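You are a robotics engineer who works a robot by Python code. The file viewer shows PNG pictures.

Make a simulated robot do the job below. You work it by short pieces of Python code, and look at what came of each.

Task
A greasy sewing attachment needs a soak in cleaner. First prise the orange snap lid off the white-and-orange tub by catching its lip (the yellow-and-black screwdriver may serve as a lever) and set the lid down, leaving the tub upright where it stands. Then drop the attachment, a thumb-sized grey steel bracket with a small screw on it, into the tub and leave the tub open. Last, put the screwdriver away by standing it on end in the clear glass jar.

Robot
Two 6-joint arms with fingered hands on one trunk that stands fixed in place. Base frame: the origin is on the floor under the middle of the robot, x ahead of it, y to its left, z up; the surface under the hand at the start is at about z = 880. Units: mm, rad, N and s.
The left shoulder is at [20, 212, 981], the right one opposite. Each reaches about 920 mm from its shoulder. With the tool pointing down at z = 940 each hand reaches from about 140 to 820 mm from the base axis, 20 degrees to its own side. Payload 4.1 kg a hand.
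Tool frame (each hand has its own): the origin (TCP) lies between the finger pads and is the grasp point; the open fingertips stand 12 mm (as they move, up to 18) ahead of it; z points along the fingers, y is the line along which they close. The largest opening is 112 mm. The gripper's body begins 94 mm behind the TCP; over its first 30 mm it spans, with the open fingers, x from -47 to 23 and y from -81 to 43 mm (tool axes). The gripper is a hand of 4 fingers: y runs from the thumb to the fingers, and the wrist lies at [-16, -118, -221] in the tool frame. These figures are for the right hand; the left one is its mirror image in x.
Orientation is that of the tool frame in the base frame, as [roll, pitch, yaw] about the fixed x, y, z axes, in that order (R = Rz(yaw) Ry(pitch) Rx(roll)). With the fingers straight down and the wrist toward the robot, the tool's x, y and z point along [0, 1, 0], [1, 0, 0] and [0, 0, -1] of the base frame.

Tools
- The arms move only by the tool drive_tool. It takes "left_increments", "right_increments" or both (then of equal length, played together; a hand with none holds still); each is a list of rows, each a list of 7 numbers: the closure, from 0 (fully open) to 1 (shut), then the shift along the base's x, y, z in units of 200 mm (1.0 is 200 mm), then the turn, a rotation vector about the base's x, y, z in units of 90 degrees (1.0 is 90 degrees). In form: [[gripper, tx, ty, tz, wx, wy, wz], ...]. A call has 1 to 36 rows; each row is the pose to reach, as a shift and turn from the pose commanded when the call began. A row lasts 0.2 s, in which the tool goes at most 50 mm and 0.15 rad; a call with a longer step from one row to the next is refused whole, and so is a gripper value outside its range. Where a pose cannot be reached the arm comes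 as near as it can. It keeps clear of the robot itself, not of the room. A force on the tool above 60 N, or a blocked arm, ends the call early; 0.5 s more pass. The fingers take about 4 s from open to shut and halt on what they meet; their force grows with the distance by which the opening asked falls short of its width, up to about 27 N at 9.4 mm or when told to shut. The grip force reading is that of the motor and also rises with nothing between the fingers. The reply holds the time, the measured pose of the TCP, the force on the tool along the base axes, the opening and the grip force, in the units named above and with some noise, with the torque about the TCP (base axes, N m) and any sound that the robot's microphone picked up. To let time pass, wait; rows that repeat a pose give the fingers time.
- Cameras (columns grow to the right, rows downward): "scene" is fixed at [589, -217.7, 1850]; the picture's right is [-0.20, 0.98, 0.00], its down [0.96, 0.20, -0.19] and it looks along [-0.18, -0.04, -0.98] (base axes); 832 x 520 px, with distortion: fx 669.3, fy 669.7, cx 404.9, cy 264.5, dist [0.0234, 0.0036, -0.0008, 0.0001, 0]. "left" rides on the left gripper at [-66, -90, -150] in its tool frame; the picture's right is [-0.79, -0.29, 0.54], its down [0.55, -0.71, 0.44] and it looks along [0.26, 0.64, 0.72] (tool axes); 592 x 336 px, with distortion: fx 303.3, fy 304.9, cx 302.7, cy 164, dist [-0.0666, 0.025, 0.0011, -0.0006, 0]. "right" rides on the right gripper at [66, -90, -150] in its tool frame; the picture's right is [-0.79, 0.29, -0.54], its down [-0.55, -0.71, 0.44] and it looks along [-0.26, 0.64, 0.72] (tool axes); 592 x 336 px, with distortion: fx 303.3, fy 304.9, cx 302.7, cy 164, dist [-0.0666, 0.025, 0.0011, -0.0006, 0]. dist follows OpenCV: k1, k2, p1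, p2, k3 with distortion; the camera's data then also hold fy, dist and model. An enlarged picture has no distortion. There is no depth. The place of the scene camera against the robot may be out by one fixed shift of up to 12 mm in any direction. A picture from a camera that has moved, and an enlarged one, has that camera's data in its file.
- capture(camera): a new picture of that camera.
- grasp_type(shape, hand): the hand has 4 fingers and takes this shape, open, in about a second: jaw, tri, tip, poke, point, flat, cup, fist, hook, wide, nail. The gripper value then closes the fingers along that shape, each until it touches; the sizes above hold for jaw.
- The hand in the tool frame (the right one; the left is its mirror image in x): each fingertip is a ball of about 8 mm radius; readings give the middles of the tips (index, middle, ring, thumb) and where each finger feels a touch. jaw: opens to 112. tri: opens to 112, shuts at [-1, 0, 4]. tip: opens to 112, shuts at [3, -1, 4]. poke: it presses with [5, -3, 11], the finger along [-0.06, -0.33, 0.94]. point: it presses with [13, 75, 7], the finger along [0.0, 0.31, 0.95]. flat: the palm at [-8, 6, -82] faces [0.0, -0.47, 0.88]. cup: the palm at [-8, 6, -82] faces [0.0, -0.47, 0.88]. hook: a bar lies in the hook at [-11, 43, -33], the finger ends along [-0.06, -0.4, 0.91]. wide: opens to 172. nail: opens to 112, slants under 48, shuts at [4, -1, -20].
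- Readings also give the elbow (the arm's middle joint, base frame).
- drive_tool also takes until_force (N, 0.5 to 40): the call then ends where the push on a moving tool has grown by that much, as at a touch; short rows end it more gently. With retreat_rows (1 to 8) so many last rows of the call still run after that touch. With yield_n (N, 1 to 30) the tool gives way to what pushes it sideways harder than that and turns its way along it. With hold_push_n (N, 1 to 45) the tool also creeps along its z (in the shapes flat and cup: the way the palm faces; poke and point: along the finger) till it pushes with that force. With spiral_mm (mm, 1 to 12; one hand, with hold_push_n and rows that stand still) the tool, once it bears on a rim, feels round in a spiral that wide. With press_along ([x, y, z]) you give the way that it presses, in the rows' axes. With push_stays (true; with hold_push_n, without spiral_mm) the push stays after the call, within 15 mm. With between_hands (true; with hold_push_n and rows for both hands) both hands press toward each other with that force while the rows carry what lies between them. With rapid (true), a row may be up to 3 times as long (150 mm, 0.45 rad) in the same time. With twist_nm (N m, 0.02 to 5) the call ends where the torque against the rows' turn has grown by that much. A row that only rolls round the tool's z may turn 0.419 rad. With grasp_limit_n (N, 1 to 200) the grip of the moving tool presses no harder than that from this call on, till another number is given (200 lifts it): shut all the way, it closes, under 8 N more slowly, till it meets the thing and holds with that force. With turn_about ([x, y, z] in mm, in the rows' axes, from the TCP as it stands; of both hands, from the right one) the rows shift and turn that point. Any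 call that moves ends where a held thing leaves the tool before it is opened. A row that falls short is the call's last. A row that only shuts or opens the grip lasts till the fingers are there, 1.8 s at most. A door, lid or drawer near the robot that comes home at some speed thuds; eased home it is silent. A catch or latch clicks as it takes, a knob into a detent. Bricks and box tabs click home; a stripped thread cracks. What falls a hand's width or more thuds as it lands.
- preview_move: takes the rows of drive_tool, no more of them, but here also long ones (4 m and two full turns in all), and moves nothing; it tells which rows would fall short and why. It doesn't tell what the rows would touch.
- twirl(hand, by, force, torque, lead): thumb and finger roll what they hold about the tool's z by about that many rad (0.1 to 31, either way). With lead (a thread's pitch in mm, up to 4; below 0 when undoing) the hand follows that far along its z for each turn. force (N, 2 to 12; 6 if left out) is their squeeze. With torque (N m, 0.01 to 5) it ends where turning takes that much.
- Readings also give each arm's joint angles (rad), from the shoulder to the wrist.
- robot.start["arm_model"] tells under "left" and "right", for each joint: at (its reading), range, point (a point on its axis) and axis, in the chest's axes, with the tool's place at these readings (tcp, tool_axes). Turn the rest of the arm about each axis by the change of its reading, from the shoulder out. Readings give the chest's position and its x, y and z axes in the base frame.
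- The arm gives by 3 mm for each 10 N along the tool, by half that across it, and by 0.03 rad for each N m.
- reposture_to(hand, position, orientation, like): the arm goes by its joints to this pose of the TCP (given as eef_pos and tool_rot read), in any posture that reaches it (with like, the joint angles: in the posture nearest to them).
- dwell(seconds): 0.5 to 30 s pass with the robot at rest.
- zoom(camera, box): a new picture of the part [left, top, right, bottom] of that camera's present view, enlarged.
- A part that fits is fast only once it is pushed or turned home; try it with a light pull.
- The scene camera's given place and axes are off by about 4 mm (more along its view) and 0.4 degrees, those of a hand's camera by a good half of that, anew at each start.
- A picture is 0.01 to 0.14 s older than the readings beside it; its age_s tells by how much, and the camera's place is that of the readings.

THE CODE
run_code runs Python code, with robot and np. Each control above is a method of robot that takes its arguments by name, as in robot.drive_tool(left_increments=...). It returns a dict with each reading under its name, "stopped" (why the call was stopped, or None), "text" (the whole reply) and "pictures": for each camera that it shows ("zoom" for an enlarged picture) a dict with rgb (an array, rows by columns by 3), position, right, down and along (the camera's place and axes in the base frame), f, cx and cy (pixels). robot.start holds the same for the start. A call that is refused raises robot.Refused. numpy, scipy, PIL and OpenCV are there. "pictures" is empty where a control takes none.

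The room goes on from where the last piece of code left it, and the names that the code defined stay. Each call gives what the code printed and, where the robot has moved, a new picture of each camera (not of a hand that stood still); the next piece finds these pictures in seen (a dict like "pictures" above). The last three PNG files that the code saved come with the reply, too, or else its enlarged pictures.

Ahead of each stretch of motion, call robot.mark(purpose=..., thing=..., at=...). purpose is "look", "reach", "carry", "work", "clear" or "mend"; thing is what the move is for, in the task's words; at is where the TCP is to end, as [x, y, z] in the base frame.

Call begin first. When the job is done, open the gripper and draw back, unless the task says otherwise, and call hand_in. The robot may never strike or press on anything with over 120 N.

Request:
begin()

```text
The code runs in /workdir/runs/start0.
clock: 0.0
left_eef_pos: [317.8, -39.8, 1237.4]
left_tool_rot: [-3.141, -0.001, 1.024]
left_ft_force: [-0.4, 0.2, -0.1]
left_torque: [0.05, -0.03, 0.03]
left_width: 111.7
left_finger_force: 0.0
left_shape: jaw
left_fingertips: [[-11.8, 63.2, 4.5], [11.0, 63.9, 3.6], [34.3, 63.9, -0.2], [0.6, -64.0, 1.9]]
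left_joint angles: [-1.152, 0.166, 0.0, 1.546, -0.513, 1.218, 0.635]
left_elbow: [57.3, 253.8, 1351.0]
right_eef_pos: [393.6, -447.8, 1201.5]
right_tool_rot: [-3.141, 0.001, 1.023]
right_ft_force: [-0.2, -0.1, 0.6]
right_torque: [-0.04, 0.01, 0.0]
right_width: 111.8
right_finger_force: 0.0
right_shape: jaw
right_fingertips: [[11.4, 62.6, 4.1], [-11.2, 64.3, 3.9], [-33.5, 63.9, -0.2], [0.3, -64.2, 2.1]]
right_joint angles: [-0.084, -0.127, 0.0, 1.597, -0.726, 1.162, 0.648]
right_elbow: [10.5, -338.8, 1334.1]
chest position: [0.1, 0.3, 981.5]
chest axes: [[1.0, 0.0, 0.0], [0.0, 1.0, 0.0], [0.0, 0.0, 1.0]]
at 0 s; pictures: scene, right, left
```

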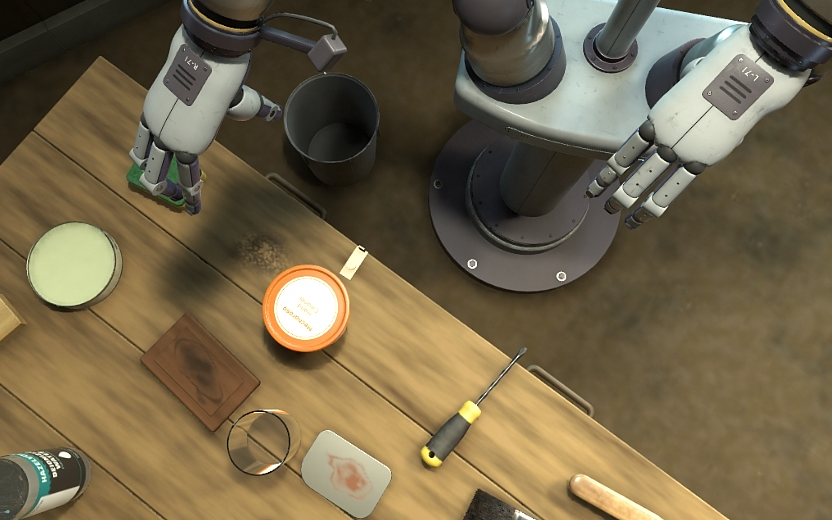

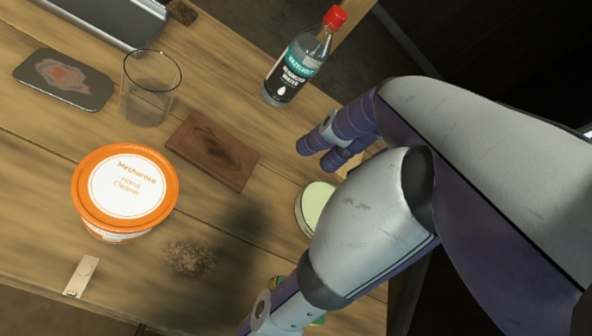

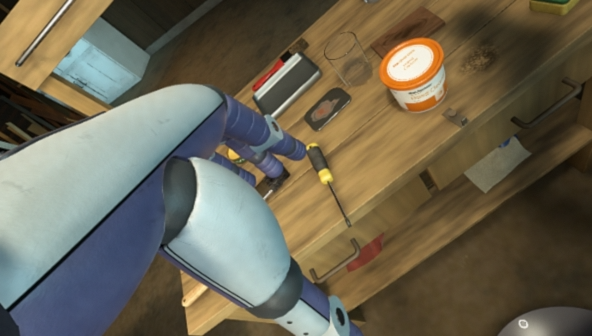

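```python
import numpy as np, cv2, json
from PIL import Image
st=robot.start
print(st.keys())
for k,p in st['pictures'].items():
    print(k,{a:b for a,b in p.items() if a!='rgb'})
print(st['arm_model'])
def save(p,name):
    Image.fromarray(p['rgb']).save(name)
z1=robot.zoom(camera='scene',box=[240,230,400,370])['pictures']['zoom']
print({a:b for a,b in z1.items() if a!='rgb'}, z1['rgb'].shape)
z2=robot.zoom(camera='right',box=[40,130,210,310])['pictures']['zoom']
z3=robot.zoom(camera='left',box=[360,25,490,140])['pictures']['zoom']
save(z1,'z1.png');save(z2,'z2.png');save(z3,'z3.png')
```

```text
dict_keys(['stopped', 'text', 'clock', 'left_eef_pos', 'left_tool_rot', 'left_ft_force', 'left_torque', 'left_width', 'left_finger_force', 'left_shape', 'left_fingertips', 'left_joint angles', 'left_elbow', 'right_eef_pos', 'right_tool_rot', 'right_ft_force', 'right_torque', 'right_width', 'right_finger_force', 'right_shape', 'right_fingertips', 'right_joint angles', 'right_elbow', 'chest position', 'chest axes', 'pictures', 'arm_model'])
scene {'position': array([ 589. , -217.7, 1850. ]), 'right': array([-0.2041,  0.9789,  0.    ]), 'down': array([ 0.9618,  0.2005, -0.1866]), 'along': array([-0.1827, -0.0381, -0.9824]), 'f': 669.3, 'cx': 404.9, 'cy': 264.5, 'fy': 669.7, 'dist': array([ 0.0234,  0.0036, -0.0008,  0.0001,  0.    ]), 'model': 'radial', 'age_s': 0.083}
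right {'position': array([ 351. , -343.6, 1351.6]), 'right': array([-0.1665, -0.8255,  0.5393]), 'down': array([-0.8958, -0.1019, -0.4326]), 'along': array([ 0.4121, -0.5551, -0.7225]), 'f': 303.3, 'cx': 302.7, 'cy': 164.0, 'fy': 304.9, 'dist': array([-0.0666,  0.025 ,  0.0011, -0.0006,  0.    ]), 'model': 'radial', 'age_s': 0.087}
left {'position': array([ 207.5,  -49.3, 1386.3]), 'right': array([-0.6574, -0.5272, -0.5384]), 'down': array([-0.3185,  0.8419, -0.4355]), 'along': array([ 0.6829, -0.1149, -0.7214]), 'f': 303.3, 'cx': 302.7, 'cy': 164.0, 'fy': 304.9, 'dist': array([-0.0666,  0.025 ,  0.0011, -0.0006,  0.    ]), 'model': 'radial', 'age_s': 0.113}
{'left': {'at': [-1.15227, 0.16546, 0.0, 1.54566, -0.51348, 1.21841, 0.63513], 'range': [[-2.25147, 2.25147], [-1.46608, 2.05949], [0.0, 0.0], [0.03491, 2.56563], [-2.86234, 2.86234], [-2.00713, 2.00713], [-3.00197, 3.00197]], 'point': [[20.0, 156.6, -151.4], [20.0, 211.9, 0.0], [27.5, 233.9, 109.2], [59.5, 252.4, 369.7], [97.7, 179.7, 421.2], [226.1, 35.9, 477.7], [262.0, 13.9, 421.7]], 'axis': [[0.0, 0.3429, 0.9394], [0.9137, 0.3818, -0.1394], [0.0, 0.0, 0.0], [0.9137, 0.3818, -0.1394], [-0.4025, 0.8978, -0.1789], [0.8238, 0.4404, 0.357], [-0.5136, 0.3133, 0.7988]], 'slides': [False, False, False, False, False, False, False], 'tcp': [318.4, -39.8, 256.3], 'tool_axes': [[0.5207, 0.8537, 0.0], [0.8537, -0.5207, -0.0002], [-0.0002, 0.0001, -1.0]]}, 'right': {'at': [-0.0843, -0.12776, 0.0, 1.59733, -0.72606, 1.16256, 0.64734], 'range': [[-2.25147, 2.25147], [-1.46608, 2.05949], [0.0, 0.0], [0.03491, 2.56563], [-2.86234, 2.86234], [-2.00713, 2.00713], [-3.00197, 3.00197]], 'point': [[20.0, -156.6, -151.4], [20.0, -211.9, 0.0], [5.8, -251.0, 103.6], [8.7, -341.0, 350.8], [94.1, -349.7, 395.8], [283.1, -399.6, 442.1], [319.1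, -421.6, 386.2]], 'axis': [[0.0, 0.3429, -0.9394], [-0.0842, 0.936, 0.3417], [0.0, 0.0, 0.0], [-0.0842, 0.936, 0.3417], [0.9914, 0.044, 0.1236], [0.0039, 0.9318, -0.3631], [0.5139, -0.3133, -0.7986]], 'slides': [False, False, False, False, False, False, False], 'tcp': [392.6, -447.1, 220.7], 'tool_axes': [[0.5205, 0.8539, -0.0001], [0.8539, -0.5205, 0.0001], [0.0, -0.0001, -1.0]]}}
{'position': array([ 589. , -217.7, 1850. ]), 'right': array([-0.2041,  0.9789,  0.    ]), 'down': array([ 0.9618,  0.2005, -0.1866]), 'along': array([-0.1827, -0.0381, -0.9824]), 'f': 2479.8, 'cx': 730.1, 'cy': 127.7, 'age_s': 0.083} (518, 832, 3)
at 0 s; pictures: z1.png, z2.png, z3.png
```

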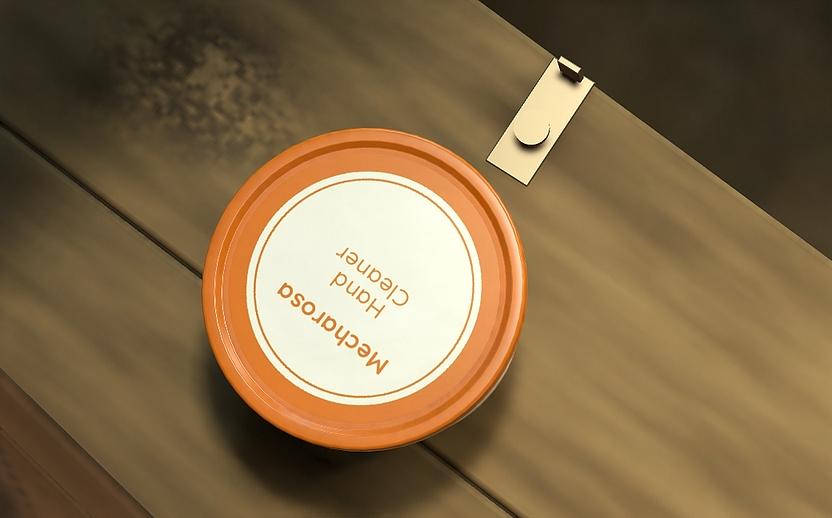

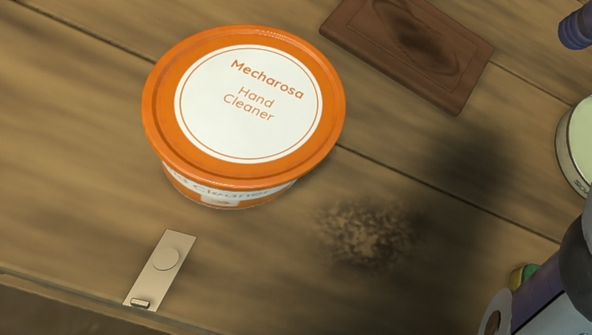

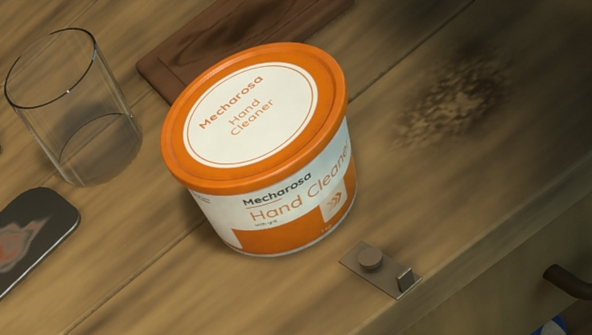

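```python
def ray(p,u,v):
    if 'dist' in p and p.get('dist') is not None:
        K=np.array([[p['f'],0,p['cx']],[0,p.get('fy',p['f']),p['cy']],[0,0,1.]])
        x,y=cv2.undistortPoints(np.array([[[u,v]]],float),K,np.array(p['dist'],float))[0,0]
    else:
        x=(u-p['cx'])/p['f'];y=(v-p['cy'])/p.get('fy',p['f'])
    d=x*np.array(p['right'])+y*np.array(p['down'])+np.array(p['along'])
    return np.array(p['position'],float),d/np.linalg.norm(d)
def onz(p,u,v,z):
    o,d=ray(p,u,v);return o+d*(z-o[2])/d[2]
def proj(p,P):
    P=np.atleast_2d(np.array(P,float))-np.array(p['position'])
    X=P@np.array(p['right']);Y=P@np.array(p['down']);Z=P@np.array(p['along'])
    x=X/Z;y=Y/Z
    if 'dist' in p and p.get('dist') is not None:
        k1,k2,p1,p2,k3=p['dist'];r2=x*x+y*y;s=1+k1*r2+k2*r2*r2+k3*r2**3
        x,y=x*s+2*p1*x*y+p2*(r2+2*x*x),y*s+p1*(r2+2*y*y)+2*p2*x*y
    return np.stack([p['f']*x+p['cx'],p.get('fy',p['f'])*y+p['cy']],1)
def tri(*obs):
    A=np.zeros((3,3));b=np.zeros(3);R=[]
    for p,u,v in obs:
        o,d=ray(p,u,v);M=np.eye(3)-np.outer(d,d);A+=M;b+=M@o;R.append((o,M))
    X=np.linalg.solve(A,b)
    return X,[round(float(np.linalg.norm(M@(X-o))),1) for o,M in R]
np.set_printoptions(precision=2,suppress=True)
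z4=robot.zoom(camera='left',box=[375,30,455,120])['pictures']['zoom']
z5=robot.zoom(camera='left',box=[385,60,455,100])['pictures']['zoom']
z6=robot.zoom(camera='right',box=[65,180,175,250])['pictures']['zoom']
def big(p,name,s=2):
    Image.fromarray(cv2.resize(p['rgb'],None,fx=s,fy=s,interpolation=cv2.INTER_CUBIC)).save(name)
big(z4,'z4.png');big(z5,'z5.png');big(z6,'z6.png')
# attachment corners
print(tri((z1,486,160),(z2,197,236),(z3,361,240)))
print(tri((z1,527,185),(z2,167,228),(z3,338,261)))
print(tri((z1,594,82),(z2,122,304),(z3,397,299)))
print(tri((z1,554,57),(z2,155,311),(z3,421,279)))
print('screw',tri((z1,532,129),(z2,166,258),(z3,371,257)))
```

```text
(array([ 442.73, -349.23,  880.47]), [2.3, 2.7, 0.9])
(array([ 449.4 , -331.2 ,  879.97]), [2.5, 2.9, 1.1])
(array([ 403.19, -313.73,  880.02]), [2.2, 2.4, 0.9])
(array([ 396.56, -331.37,  879.33]), [2.2, 2.4, 1.2])
screw (array([ 427.9 , -333.44,  888.39]), [2.4, 2.6, 0.3])
at 0 s; pictures: z4.png, z5.png, z6.png
```

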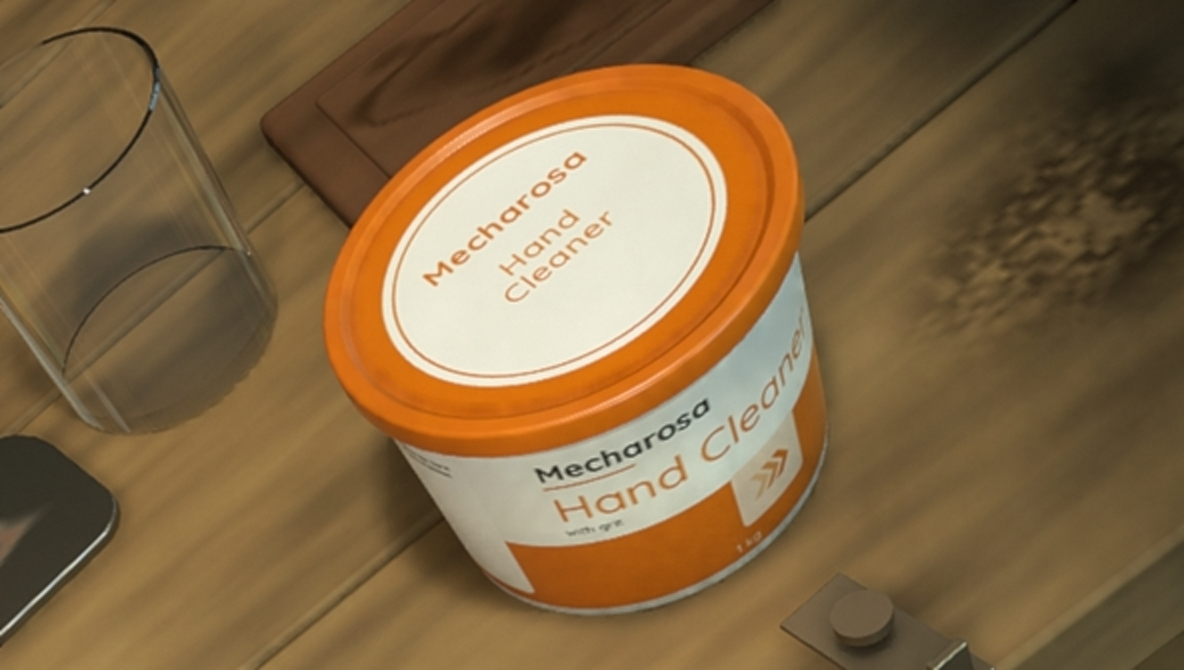

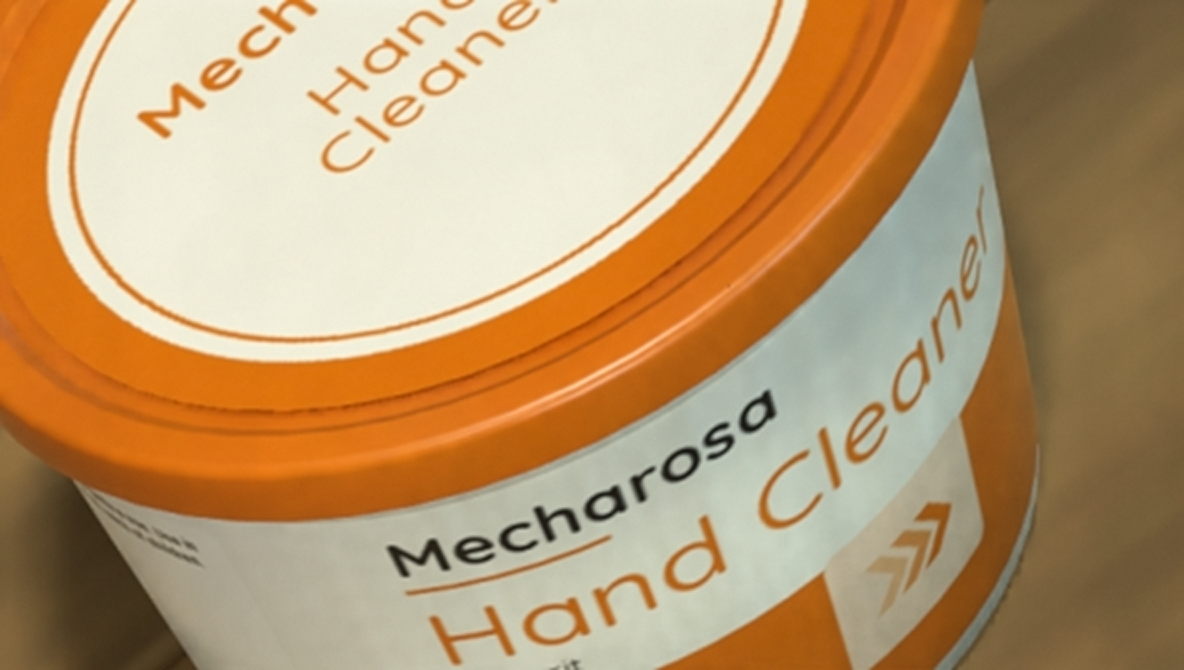

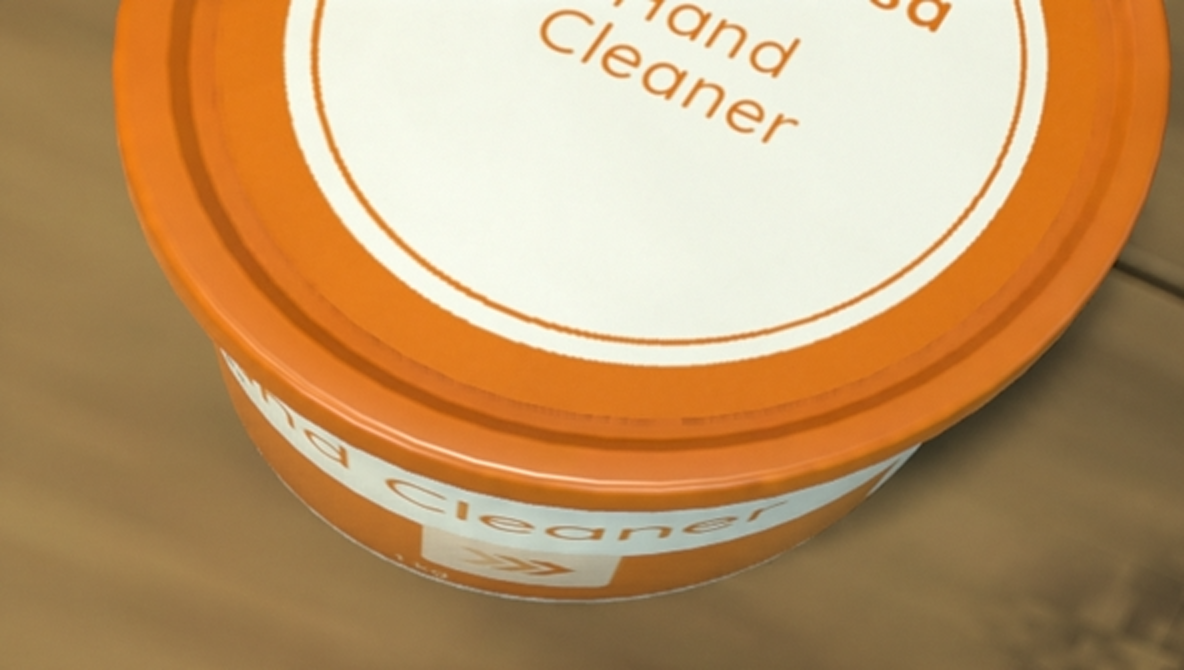

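```python
from scipy.optimize import least_squares
from scipy.spatial.transform import Rotation as Rot
def white_contour(p,seed):
    im=p['rgb'].astype(int)
    m=(im[...,2]>130).astype(np.uint8)
    m=cv2.morphologyEx(m,cv2.MORPH_CLOSE,np.ones((7,7),np.uint8))
    cs,_=cv2.findContours(m,cv2.RETR_EXTERNAL,cv2.CHAIN_APPROX_NONE)
    for c in cs:
        if cv2.pointPolygonTest(c,seed,False)>0: return c[:,0,:].astype(float)
def fitc(P):
    A=np.c_[2*P[:,0],2*P[:,1],np.ones(len(P))];s=np.linalg.lstsq(A,(P[:,:2]**2).sum(1),rcond=None)[0]
    r=np.sqrt(s[2]+s[0]**2+s[1]**2);return np.array([s[0],s[1],r,np.std(np.linalg.norm(P[:,:2]-s[:2],axis=1))])
def circ(p,pts,z,s=1):
    return fitc(np.array([onz(p,(u+.5)/s-.5,(v+.5)/s-.5,z) for u,v in pts]))
cs=[(z1,white_contour(z1,(365,220))),(z2,white_contour(z2,(220,130))),(z4,white_contour(z4,(300,140)))]
for z in (950,955,960,965,970):
    print(z,[circ(p,c[::5],z) for p,c in cs])
z7=robot.zoom(camera='scene',box=[400,335,560,480])['pictures']['zoom']
z8=robot.zoom(camera='left',box=[280,135,380,235])['pictures']['zoom']
z9=robot.zoom(camera='scene',box=[200,395,340,490])['pictures']['zoom']
big(z7,'z7.png',1.5);big(z8,'z8.png');big(z9,'z9.png',1)
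```

```text
950 [array([ 506.79, -371.47,   42.76,    0.11]), array([ 519.36, -373.89,   43.92,    0.19]), array([ 523.96, -384.18,   43.49,    0.16])]
955 [array([ 507.24, -370.62,   42.52,    0.1 ]), array([ 517.26, -373.51,   43.38,    0.18]), array([ 520.33, -380.34,   42.99,    0.16])]
960 [array([ 507.7 , -369.77,   42.29,    0.1 ]), array([ 515.16, -373.13,   42.83,    0.18]), array([ 516.7 , -376.5 ,   42.49,    0.16])]
965 [array([ 508.16, -368.91,   42.05,    0.1 ]), array([ 513.07, -372.75,   42.28,    0.18]), array([ 513.08, -372.66,   41.99,    0.16])]
970 [array([ 508.61, -368.06,   41.81,    0.1 ]), array([ 510.97, -372.38,   41.74,    0.18]), array([ 509.45, -368.83,   41.49,    0.15])]
at 0 s; pictures: z7.png, z8.png, z9.png
```

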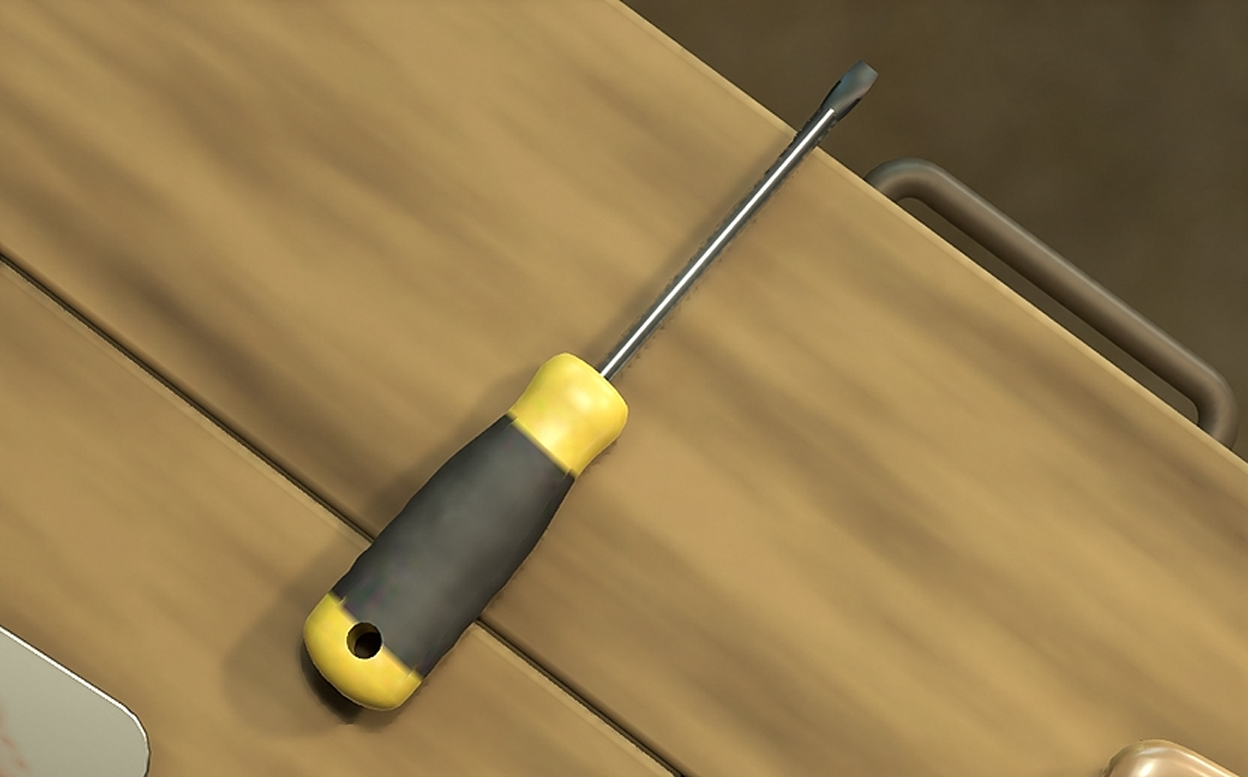

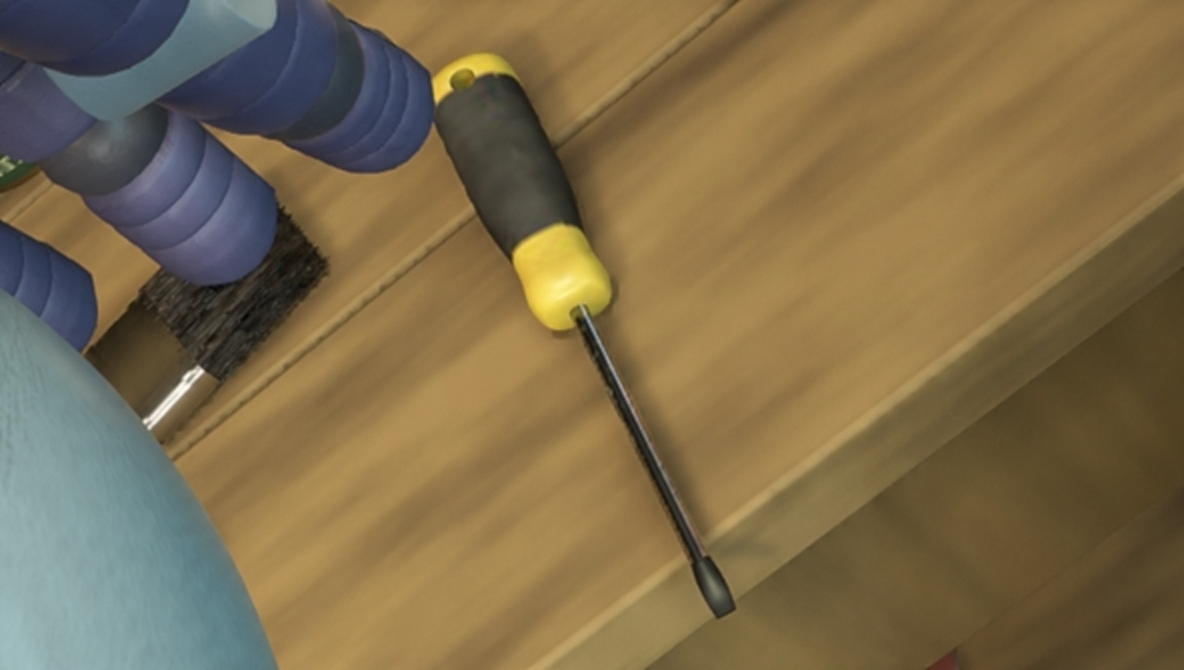

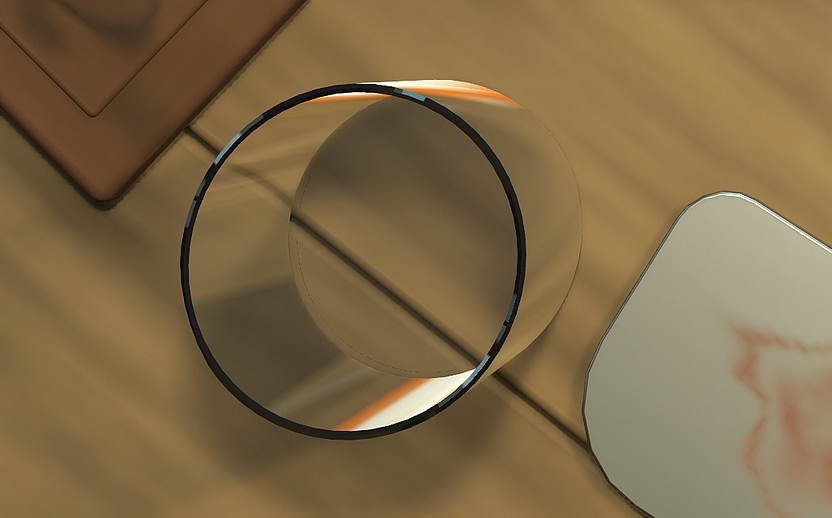

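```python
def S(u,v,s): return ((u+.5)/s-.5,(v+.5)/s-.5)
print('tip',tri((z7,*S(870,66,1.5)),(z8,*S(726,613,2))))
print('shaft base',tri((z7,*S(604,378,1.5)),(z8,*S(580,313,2))))
print('hole',tri((z7,*S(364,640,1.5)),(z8,*S(462,79,2))))
for nm,(u,v) in dict(tip=(870,66),t1=(861,60),t2=(878,73),base=(604,378),end=(341,696),w1=(425,487),w2=(515,573),e1=(331,593),e2=(422,680),n1=(508,414),n2=(577,476),c1=(552,357),c2=(628,420)).items():
    print(nm,onz(z7,*S(u,v,1.5),896))
def overlay(p,circs,name,s=2):
    im=cv2.resize(p['rgb'],None,fx=s,fy=s,interpolation=cv2.INTER_CUBIC).copy()
    cols=[(255,0,0),(0,255,0),(0,128,255),(255,0,255),(0,255,255),(255,255,0)]
    for i,(x,y,z,r) in enumerate(circs):
        t=np.linspace(0,2*np.pi,120)
        for q in proj(p,np.c_[x+r*np.cos(t),y+r*np.sin(t),z+0*t]):
            cv2.circle(im,tuple(int(round(a)) for a in ((q+.5)*s-.5)),1,cols[i%6],-1)
    Image.fromarray(im).save(name)
c=circ(z4,cs[2][1][::5],965.5);print(c)
overlay(z4,[(c[0],c[1],968,57),(c[0],c[1],958,57.8),(c[0],c[1],880,48)],'o1.png')
overlay(z5,[(c[0],c[1],968,57),(c[0],c[1],958,57.8),(c[0],c[1],880,48)],'o2.png')
c=circ(z2,cs[1][1][::5],965.5);print(c)
overlay(z6,[(c[0],c[1],968,57),(c[0],c[1],958,57.8),(c[0],c[1],880,48)],'o3.png')
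jr=[(181,262),(353,84),(526,262),(353,440),(232,137),(476,386),(231,387),(475,136)]
jb=[(289,235),(583,226),(437,378),(330,335),(540,330)]
print('jar foot',circ(z9,jb,882))
jl=[(4,86),(78,27),(97,55),(68,92),(25,108),(20,54),(50,34)]
for z in (980,990,1000,1010): print(z,circ(z9,jr,z),circ(z3,jl,z))
```

```text
tip (array([492.65, -62.05, 889.41]), [0.3, 0.3])
shaft base (array([ 586.62, -117.1 ,  892.89]), [0.8, 0.8])
hole (array([ 662.41, -166.25,  913.44]), [0.6, 0.6])
tip [493.39 -62.83 896.  ]
t1 [492.32 -65.43 896.  ]
t2 [494.77 -60.45 896.  ]
base [ 586.88 -116.63  896.  ]
end [ 678.74 -167.71  896.  ]
w1 [ 623.38 -156.77  896.  ]
w2 [ 639.77 -129.96  896.  ]
e1 [ 654.3  -175.27  896.  ]
e2 [ 670.65 -148.22  896.  ]
n1 [ 600.93 -139.29  896.  ]
n2 [ 612.65 -118.88  896.  ]
c1 [ 584.38 -130.84  896.  ]
c2 [ 596.07 -108.58  896.  ]
[ 512.71 -372.28   41.94    0.16]
[ 512.86 -372.72   42.23    0.18]
jar foot [ 686.21 -385.04   37.72    0.04]
980 [ 687.83 -384.87   39.68    0.52] [ 685.87 -386.2    39.8     0.86]
990 [ 686.69 -382.95   39.22    0.51] [ 674.09 -377.9    38.82    0.83]
1000 [ 685.56 -381.03   38.77    0.51] [ 662.32 -369.61   37.84    0.81]
1010 [ 684.42 -379.1    38.31    0.5 ] [ 650.54 -361.32   36.86    0.79]
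at 0 s; pictures: o1.png, o2.png, o3.png
```

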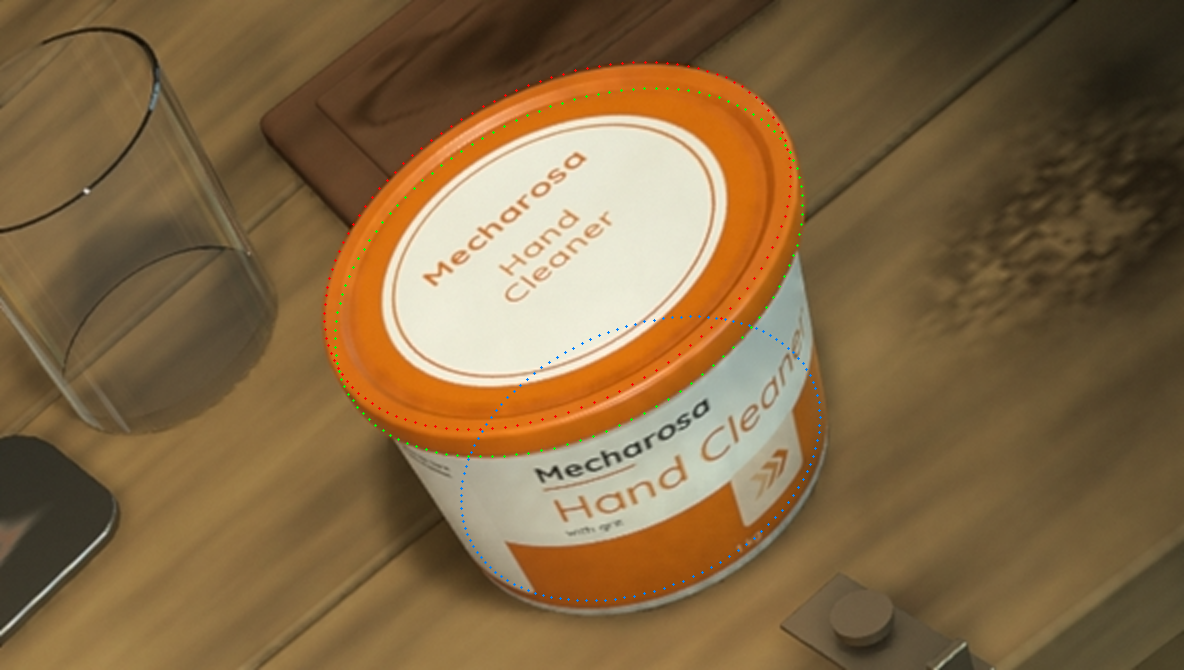

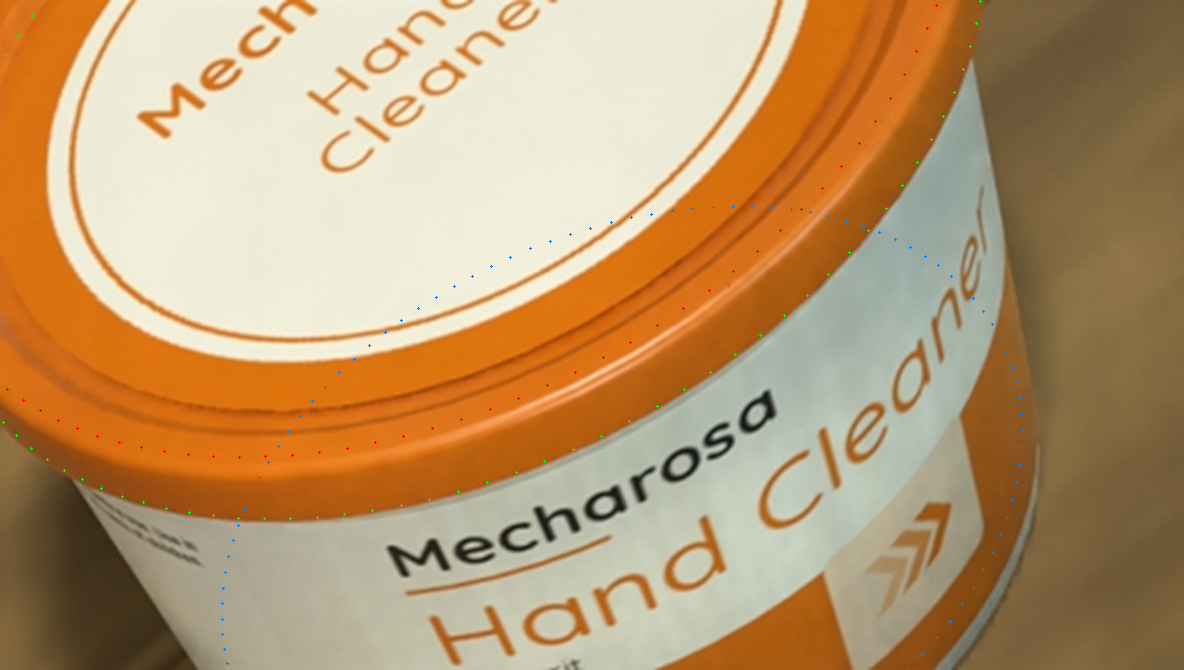

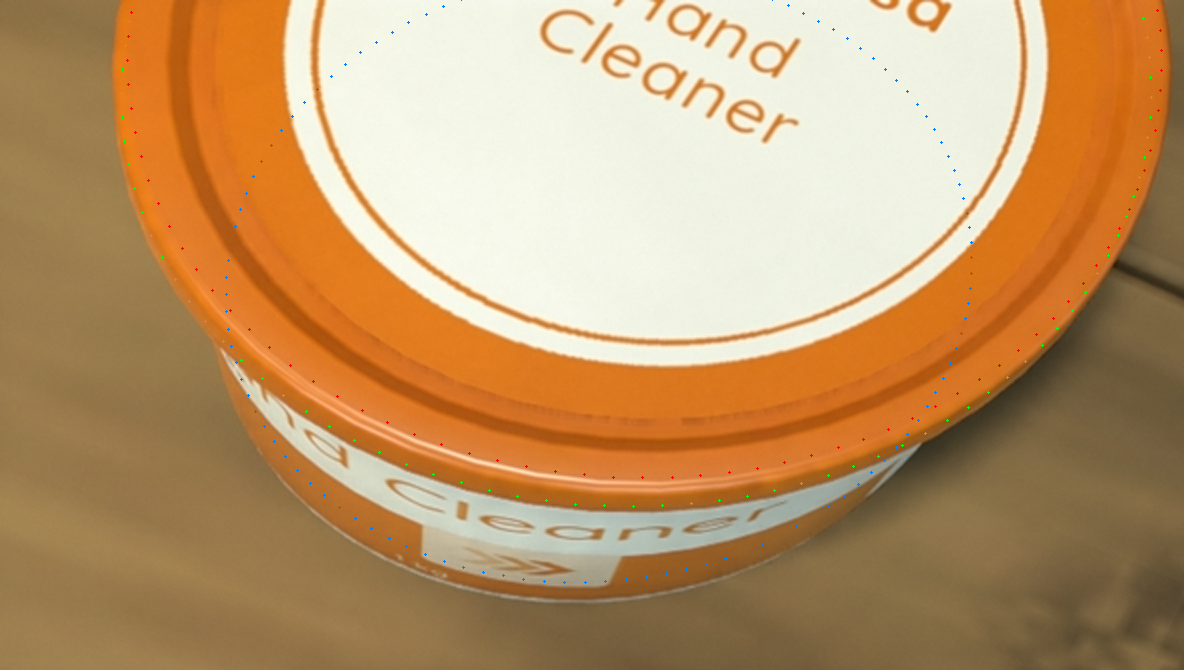

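```python
h1=robot.zoom(camera='scene',box=[110,0,360,220])['pictures']['zoom']
h2=robot.zoom(camera='scene',box=[570,0,832,240])['pictures']['zoom']
big(h1,'h1.png',1.5);big(h2,'h2.png',1.5)
big(st['pictures']['right'],'h3.png',2)
# tub wall silhouettes -> radius as function of height
def sil(p,u,v,c):
    o,d=ray(p,u,v);t=((np.array(c)-o[:2])@d[:2])/(d[:2]@d[:2]);P=o+t*d
    return round(float(np.linalg.norm(P[:2]-c)),1),round(float(P[2]),1)
cL=np.array([512.71,-372.28])
for uv in [(76,482),(130,572),(192,668),(972,62),(1003,240),(1032,420),(983,15),(0,425)]:
    print(uv,sil(z5,*S(*uv,2),cL))
for uv in [(324,320),(330,352),(803,190),(797,160),(394,440),(470,556),(799,254),(826,405)]:
    print(uv,sil(z4,*S(*uv,2),cL))
```

```text
(76, 482) (52.9, 932.7)
(130, 572) (52.3, 913.9)
(192, 668) (51.2, 892.5)
(972, 62) (53.0, 932.5)
(1003, 240) (51.0, 902.7)
(1032, 420) (48.5, 870.1)
(983, 15) (55.3, 939.1)
(0, 425) (57.4, 948.2)
(324, 320) (54.4, 983.8)
(330, 352) (56.8, 973.5)
(803, 190) (57.8, 952.4)
(797, 160) (58.3, 962.5)
(394, 440) (53.2, 933.0)
(470, 556) (50.0, 875.3)
(799, 254) (53.2, 931.6)
(826, 405) (49.3, 872.9)
at 0 s; pictures: h1.png, h2.png, h3.png
```

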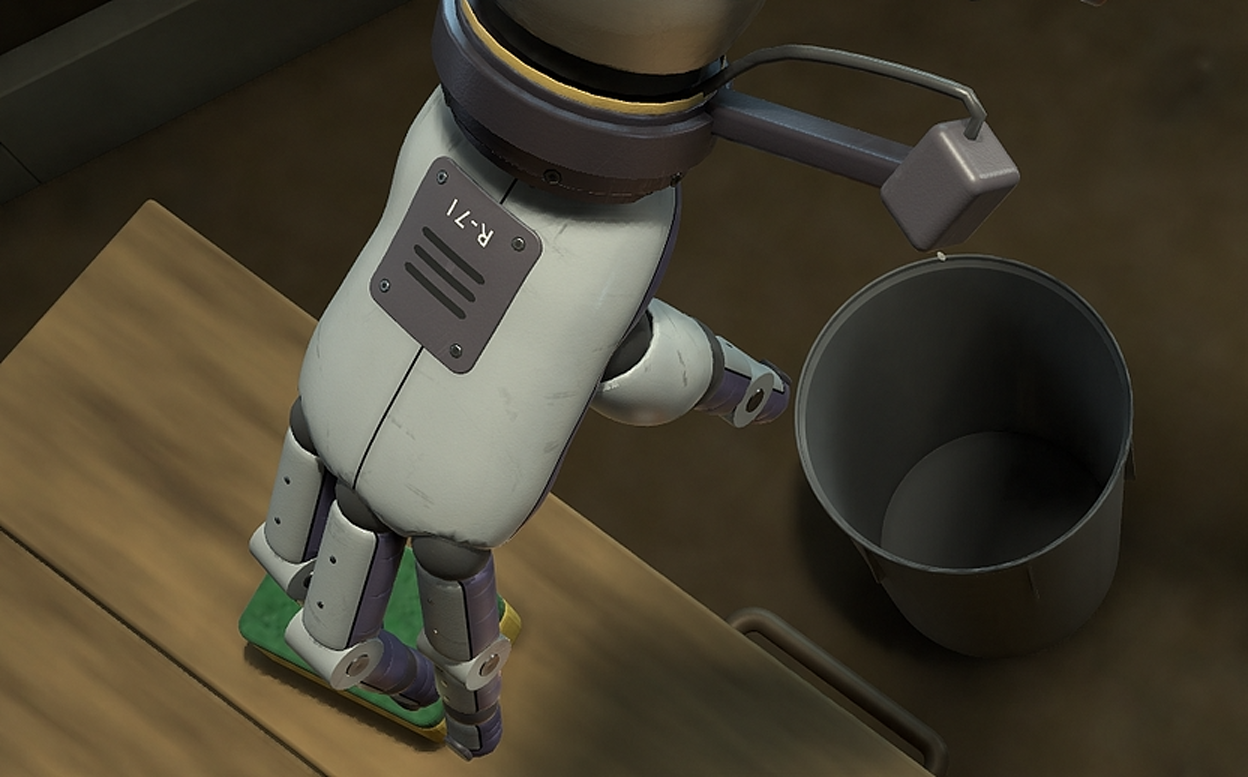

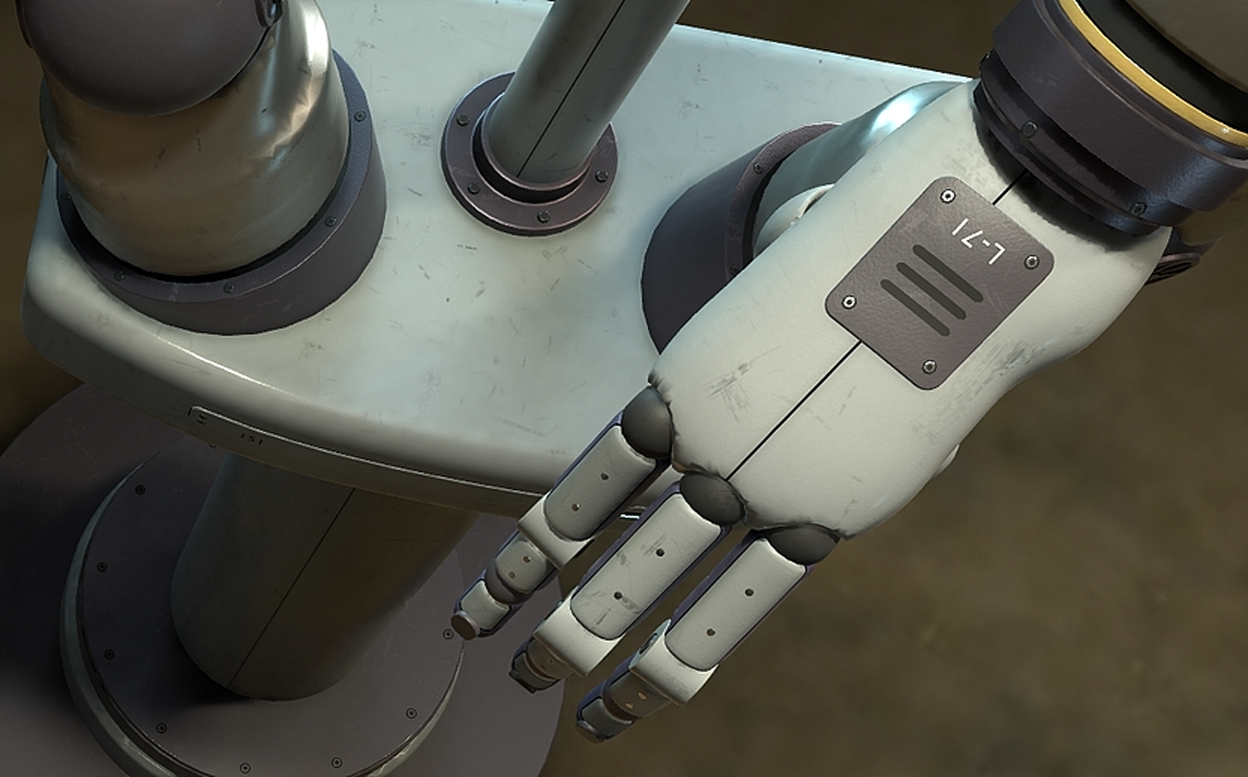

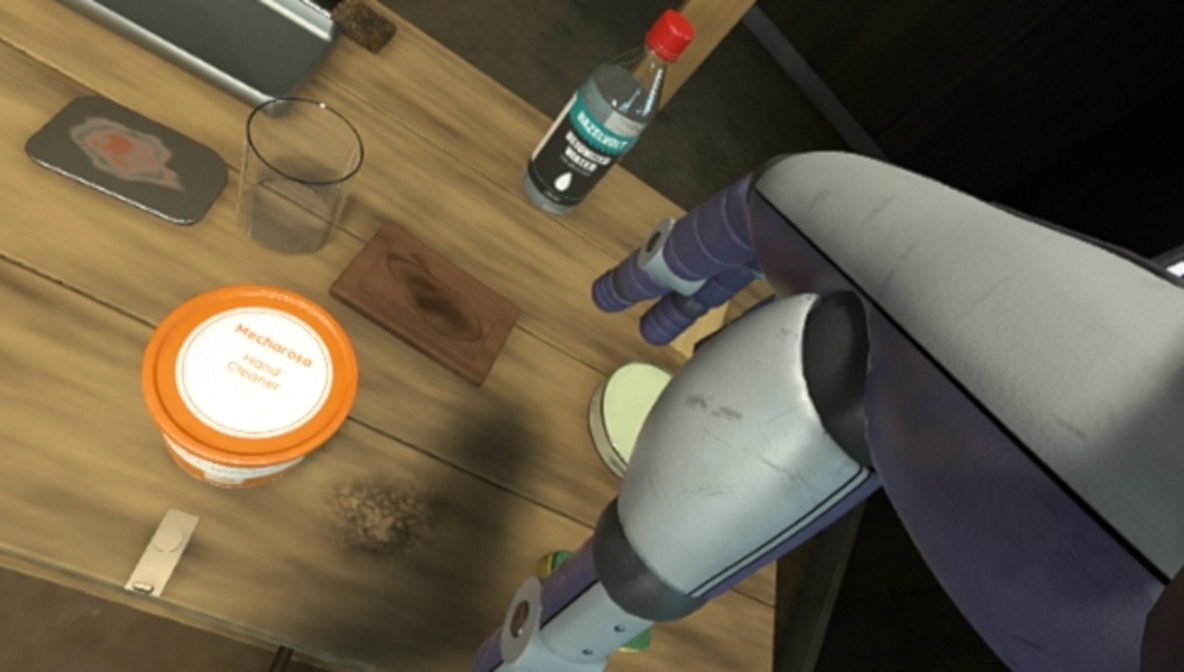

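```python
def Rm(rpy): return Rot.from_euler('xyz',rpy).as_matrix()
pr=st['pictures']['right'];pl=st['pictures']['left'];ps=st['pictures']['scene']
RR=Rm(st['right_tool_rot']);PR=np.array(st['right_eef_pos'])
for nm,a,b in [('thumbIP hub',(760,399),(519,620)),('idx PIP hub',(490,662),(654,242)),('idx tip',(480,738),(610,292)),('mid tip',(415,685),(657,328)),('thumb MCP',(690,365),(648,560)),('thumb base',(615,340),(830,380))]:
    X,e=tri((h1,*S(*a,1.5)),(pr,*S(*b,2)));print(nm,RR.T@(X-PR),e)
for nm,uv,z in [('green tin',(71,264),905),('sponge',(165,183),905),('wood a',(186,313),890),('wood b',(260,383),890),('wood c',(214,430),890),('wood d',(141,360),890),('plate',(346,473),883),('bottle',(60,472),880),('edge1',(101,57),880),('edge2',(725,519),880),('edge3',(0,165),880),('stain',(262,251),880),('brush',(480,495),890),('box',(10,320),900),('free1',(400,370),880),('free2',(170,260),880),('free3',(90,380),880)]:
    print(nm,onz(ps,*uv,z))
print('bottle cap',onz(pr,*S(555,190,2),880))
print('tin',tri((ps,71,264),(pr,*S(645,420,2))))
a1=robot.zoom(camera='left',box=[435,100,475,135])['pictures']['zoom']
a2=robot.zoom(camera='right',box=[50,245,115,305])['pictures']['zoom']
a3=robot.zoom(camera='scene',box=[325,235,385,290])['pictures']['zoom']
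big(a1,'a1.png');big(a2,'a2.png');big(a3,'a3.png',1)
```

```text
thumbIP hub [ 19.33 -60.74 -30.15] [1.5, 1.5]
idx PIP hub [ 25.34  42.67 -41.9 ] [1.2, 1.2]
idx tip [18.06 59.98  3.26] [2.4, 2.4]
mid tip [-6.51 61.69  5.22] [1.3, 1.3]
thumb MCP [ 12.95 -49.89 -60.82] [1.3, 1.3]
thumb base [  17.39  -34.41 -104.43] [0.0, 0.0]
green tin [ 510.12 -721.55  905.  ]
sponge [ 366.16 -623.39  905.  ]
wood a [ 544.14 -548.31  890.  ]
wood b [ 618.7  -420.29  890.  ]
wood c [ 693.97 -467.01  890.  ]
wood d [ 621.56 -592.67  890.  ]
plate [ 713.7  -275.11  883.  ]
bottle [ 791.88 -662.5   880.  ]
edge1 [ 184.01 -784.79  880.  ]
edge2 [665.66 244.52 880.  ]
edge3 [ 384.19 -882.16  880.  ]
stain [ 431.9 -466.4  880. ]
brush [703.43 -89.   890.  ]
box [ 604.28 -783.61  900.  ]
free1 [ 560.51 -230.82  880.  ]
free2 [ 472.72 -595.37  880.  ]
free3 [ 663.51 -659.15  880.  ]
bottle cap [ 795.32 -669.39  880.  ]
tin (array([ 510.97, -722.84,  897.58]), [2.7, 2.7])
at 0 s; pictures: a1.png, a2.png, a3.png
```

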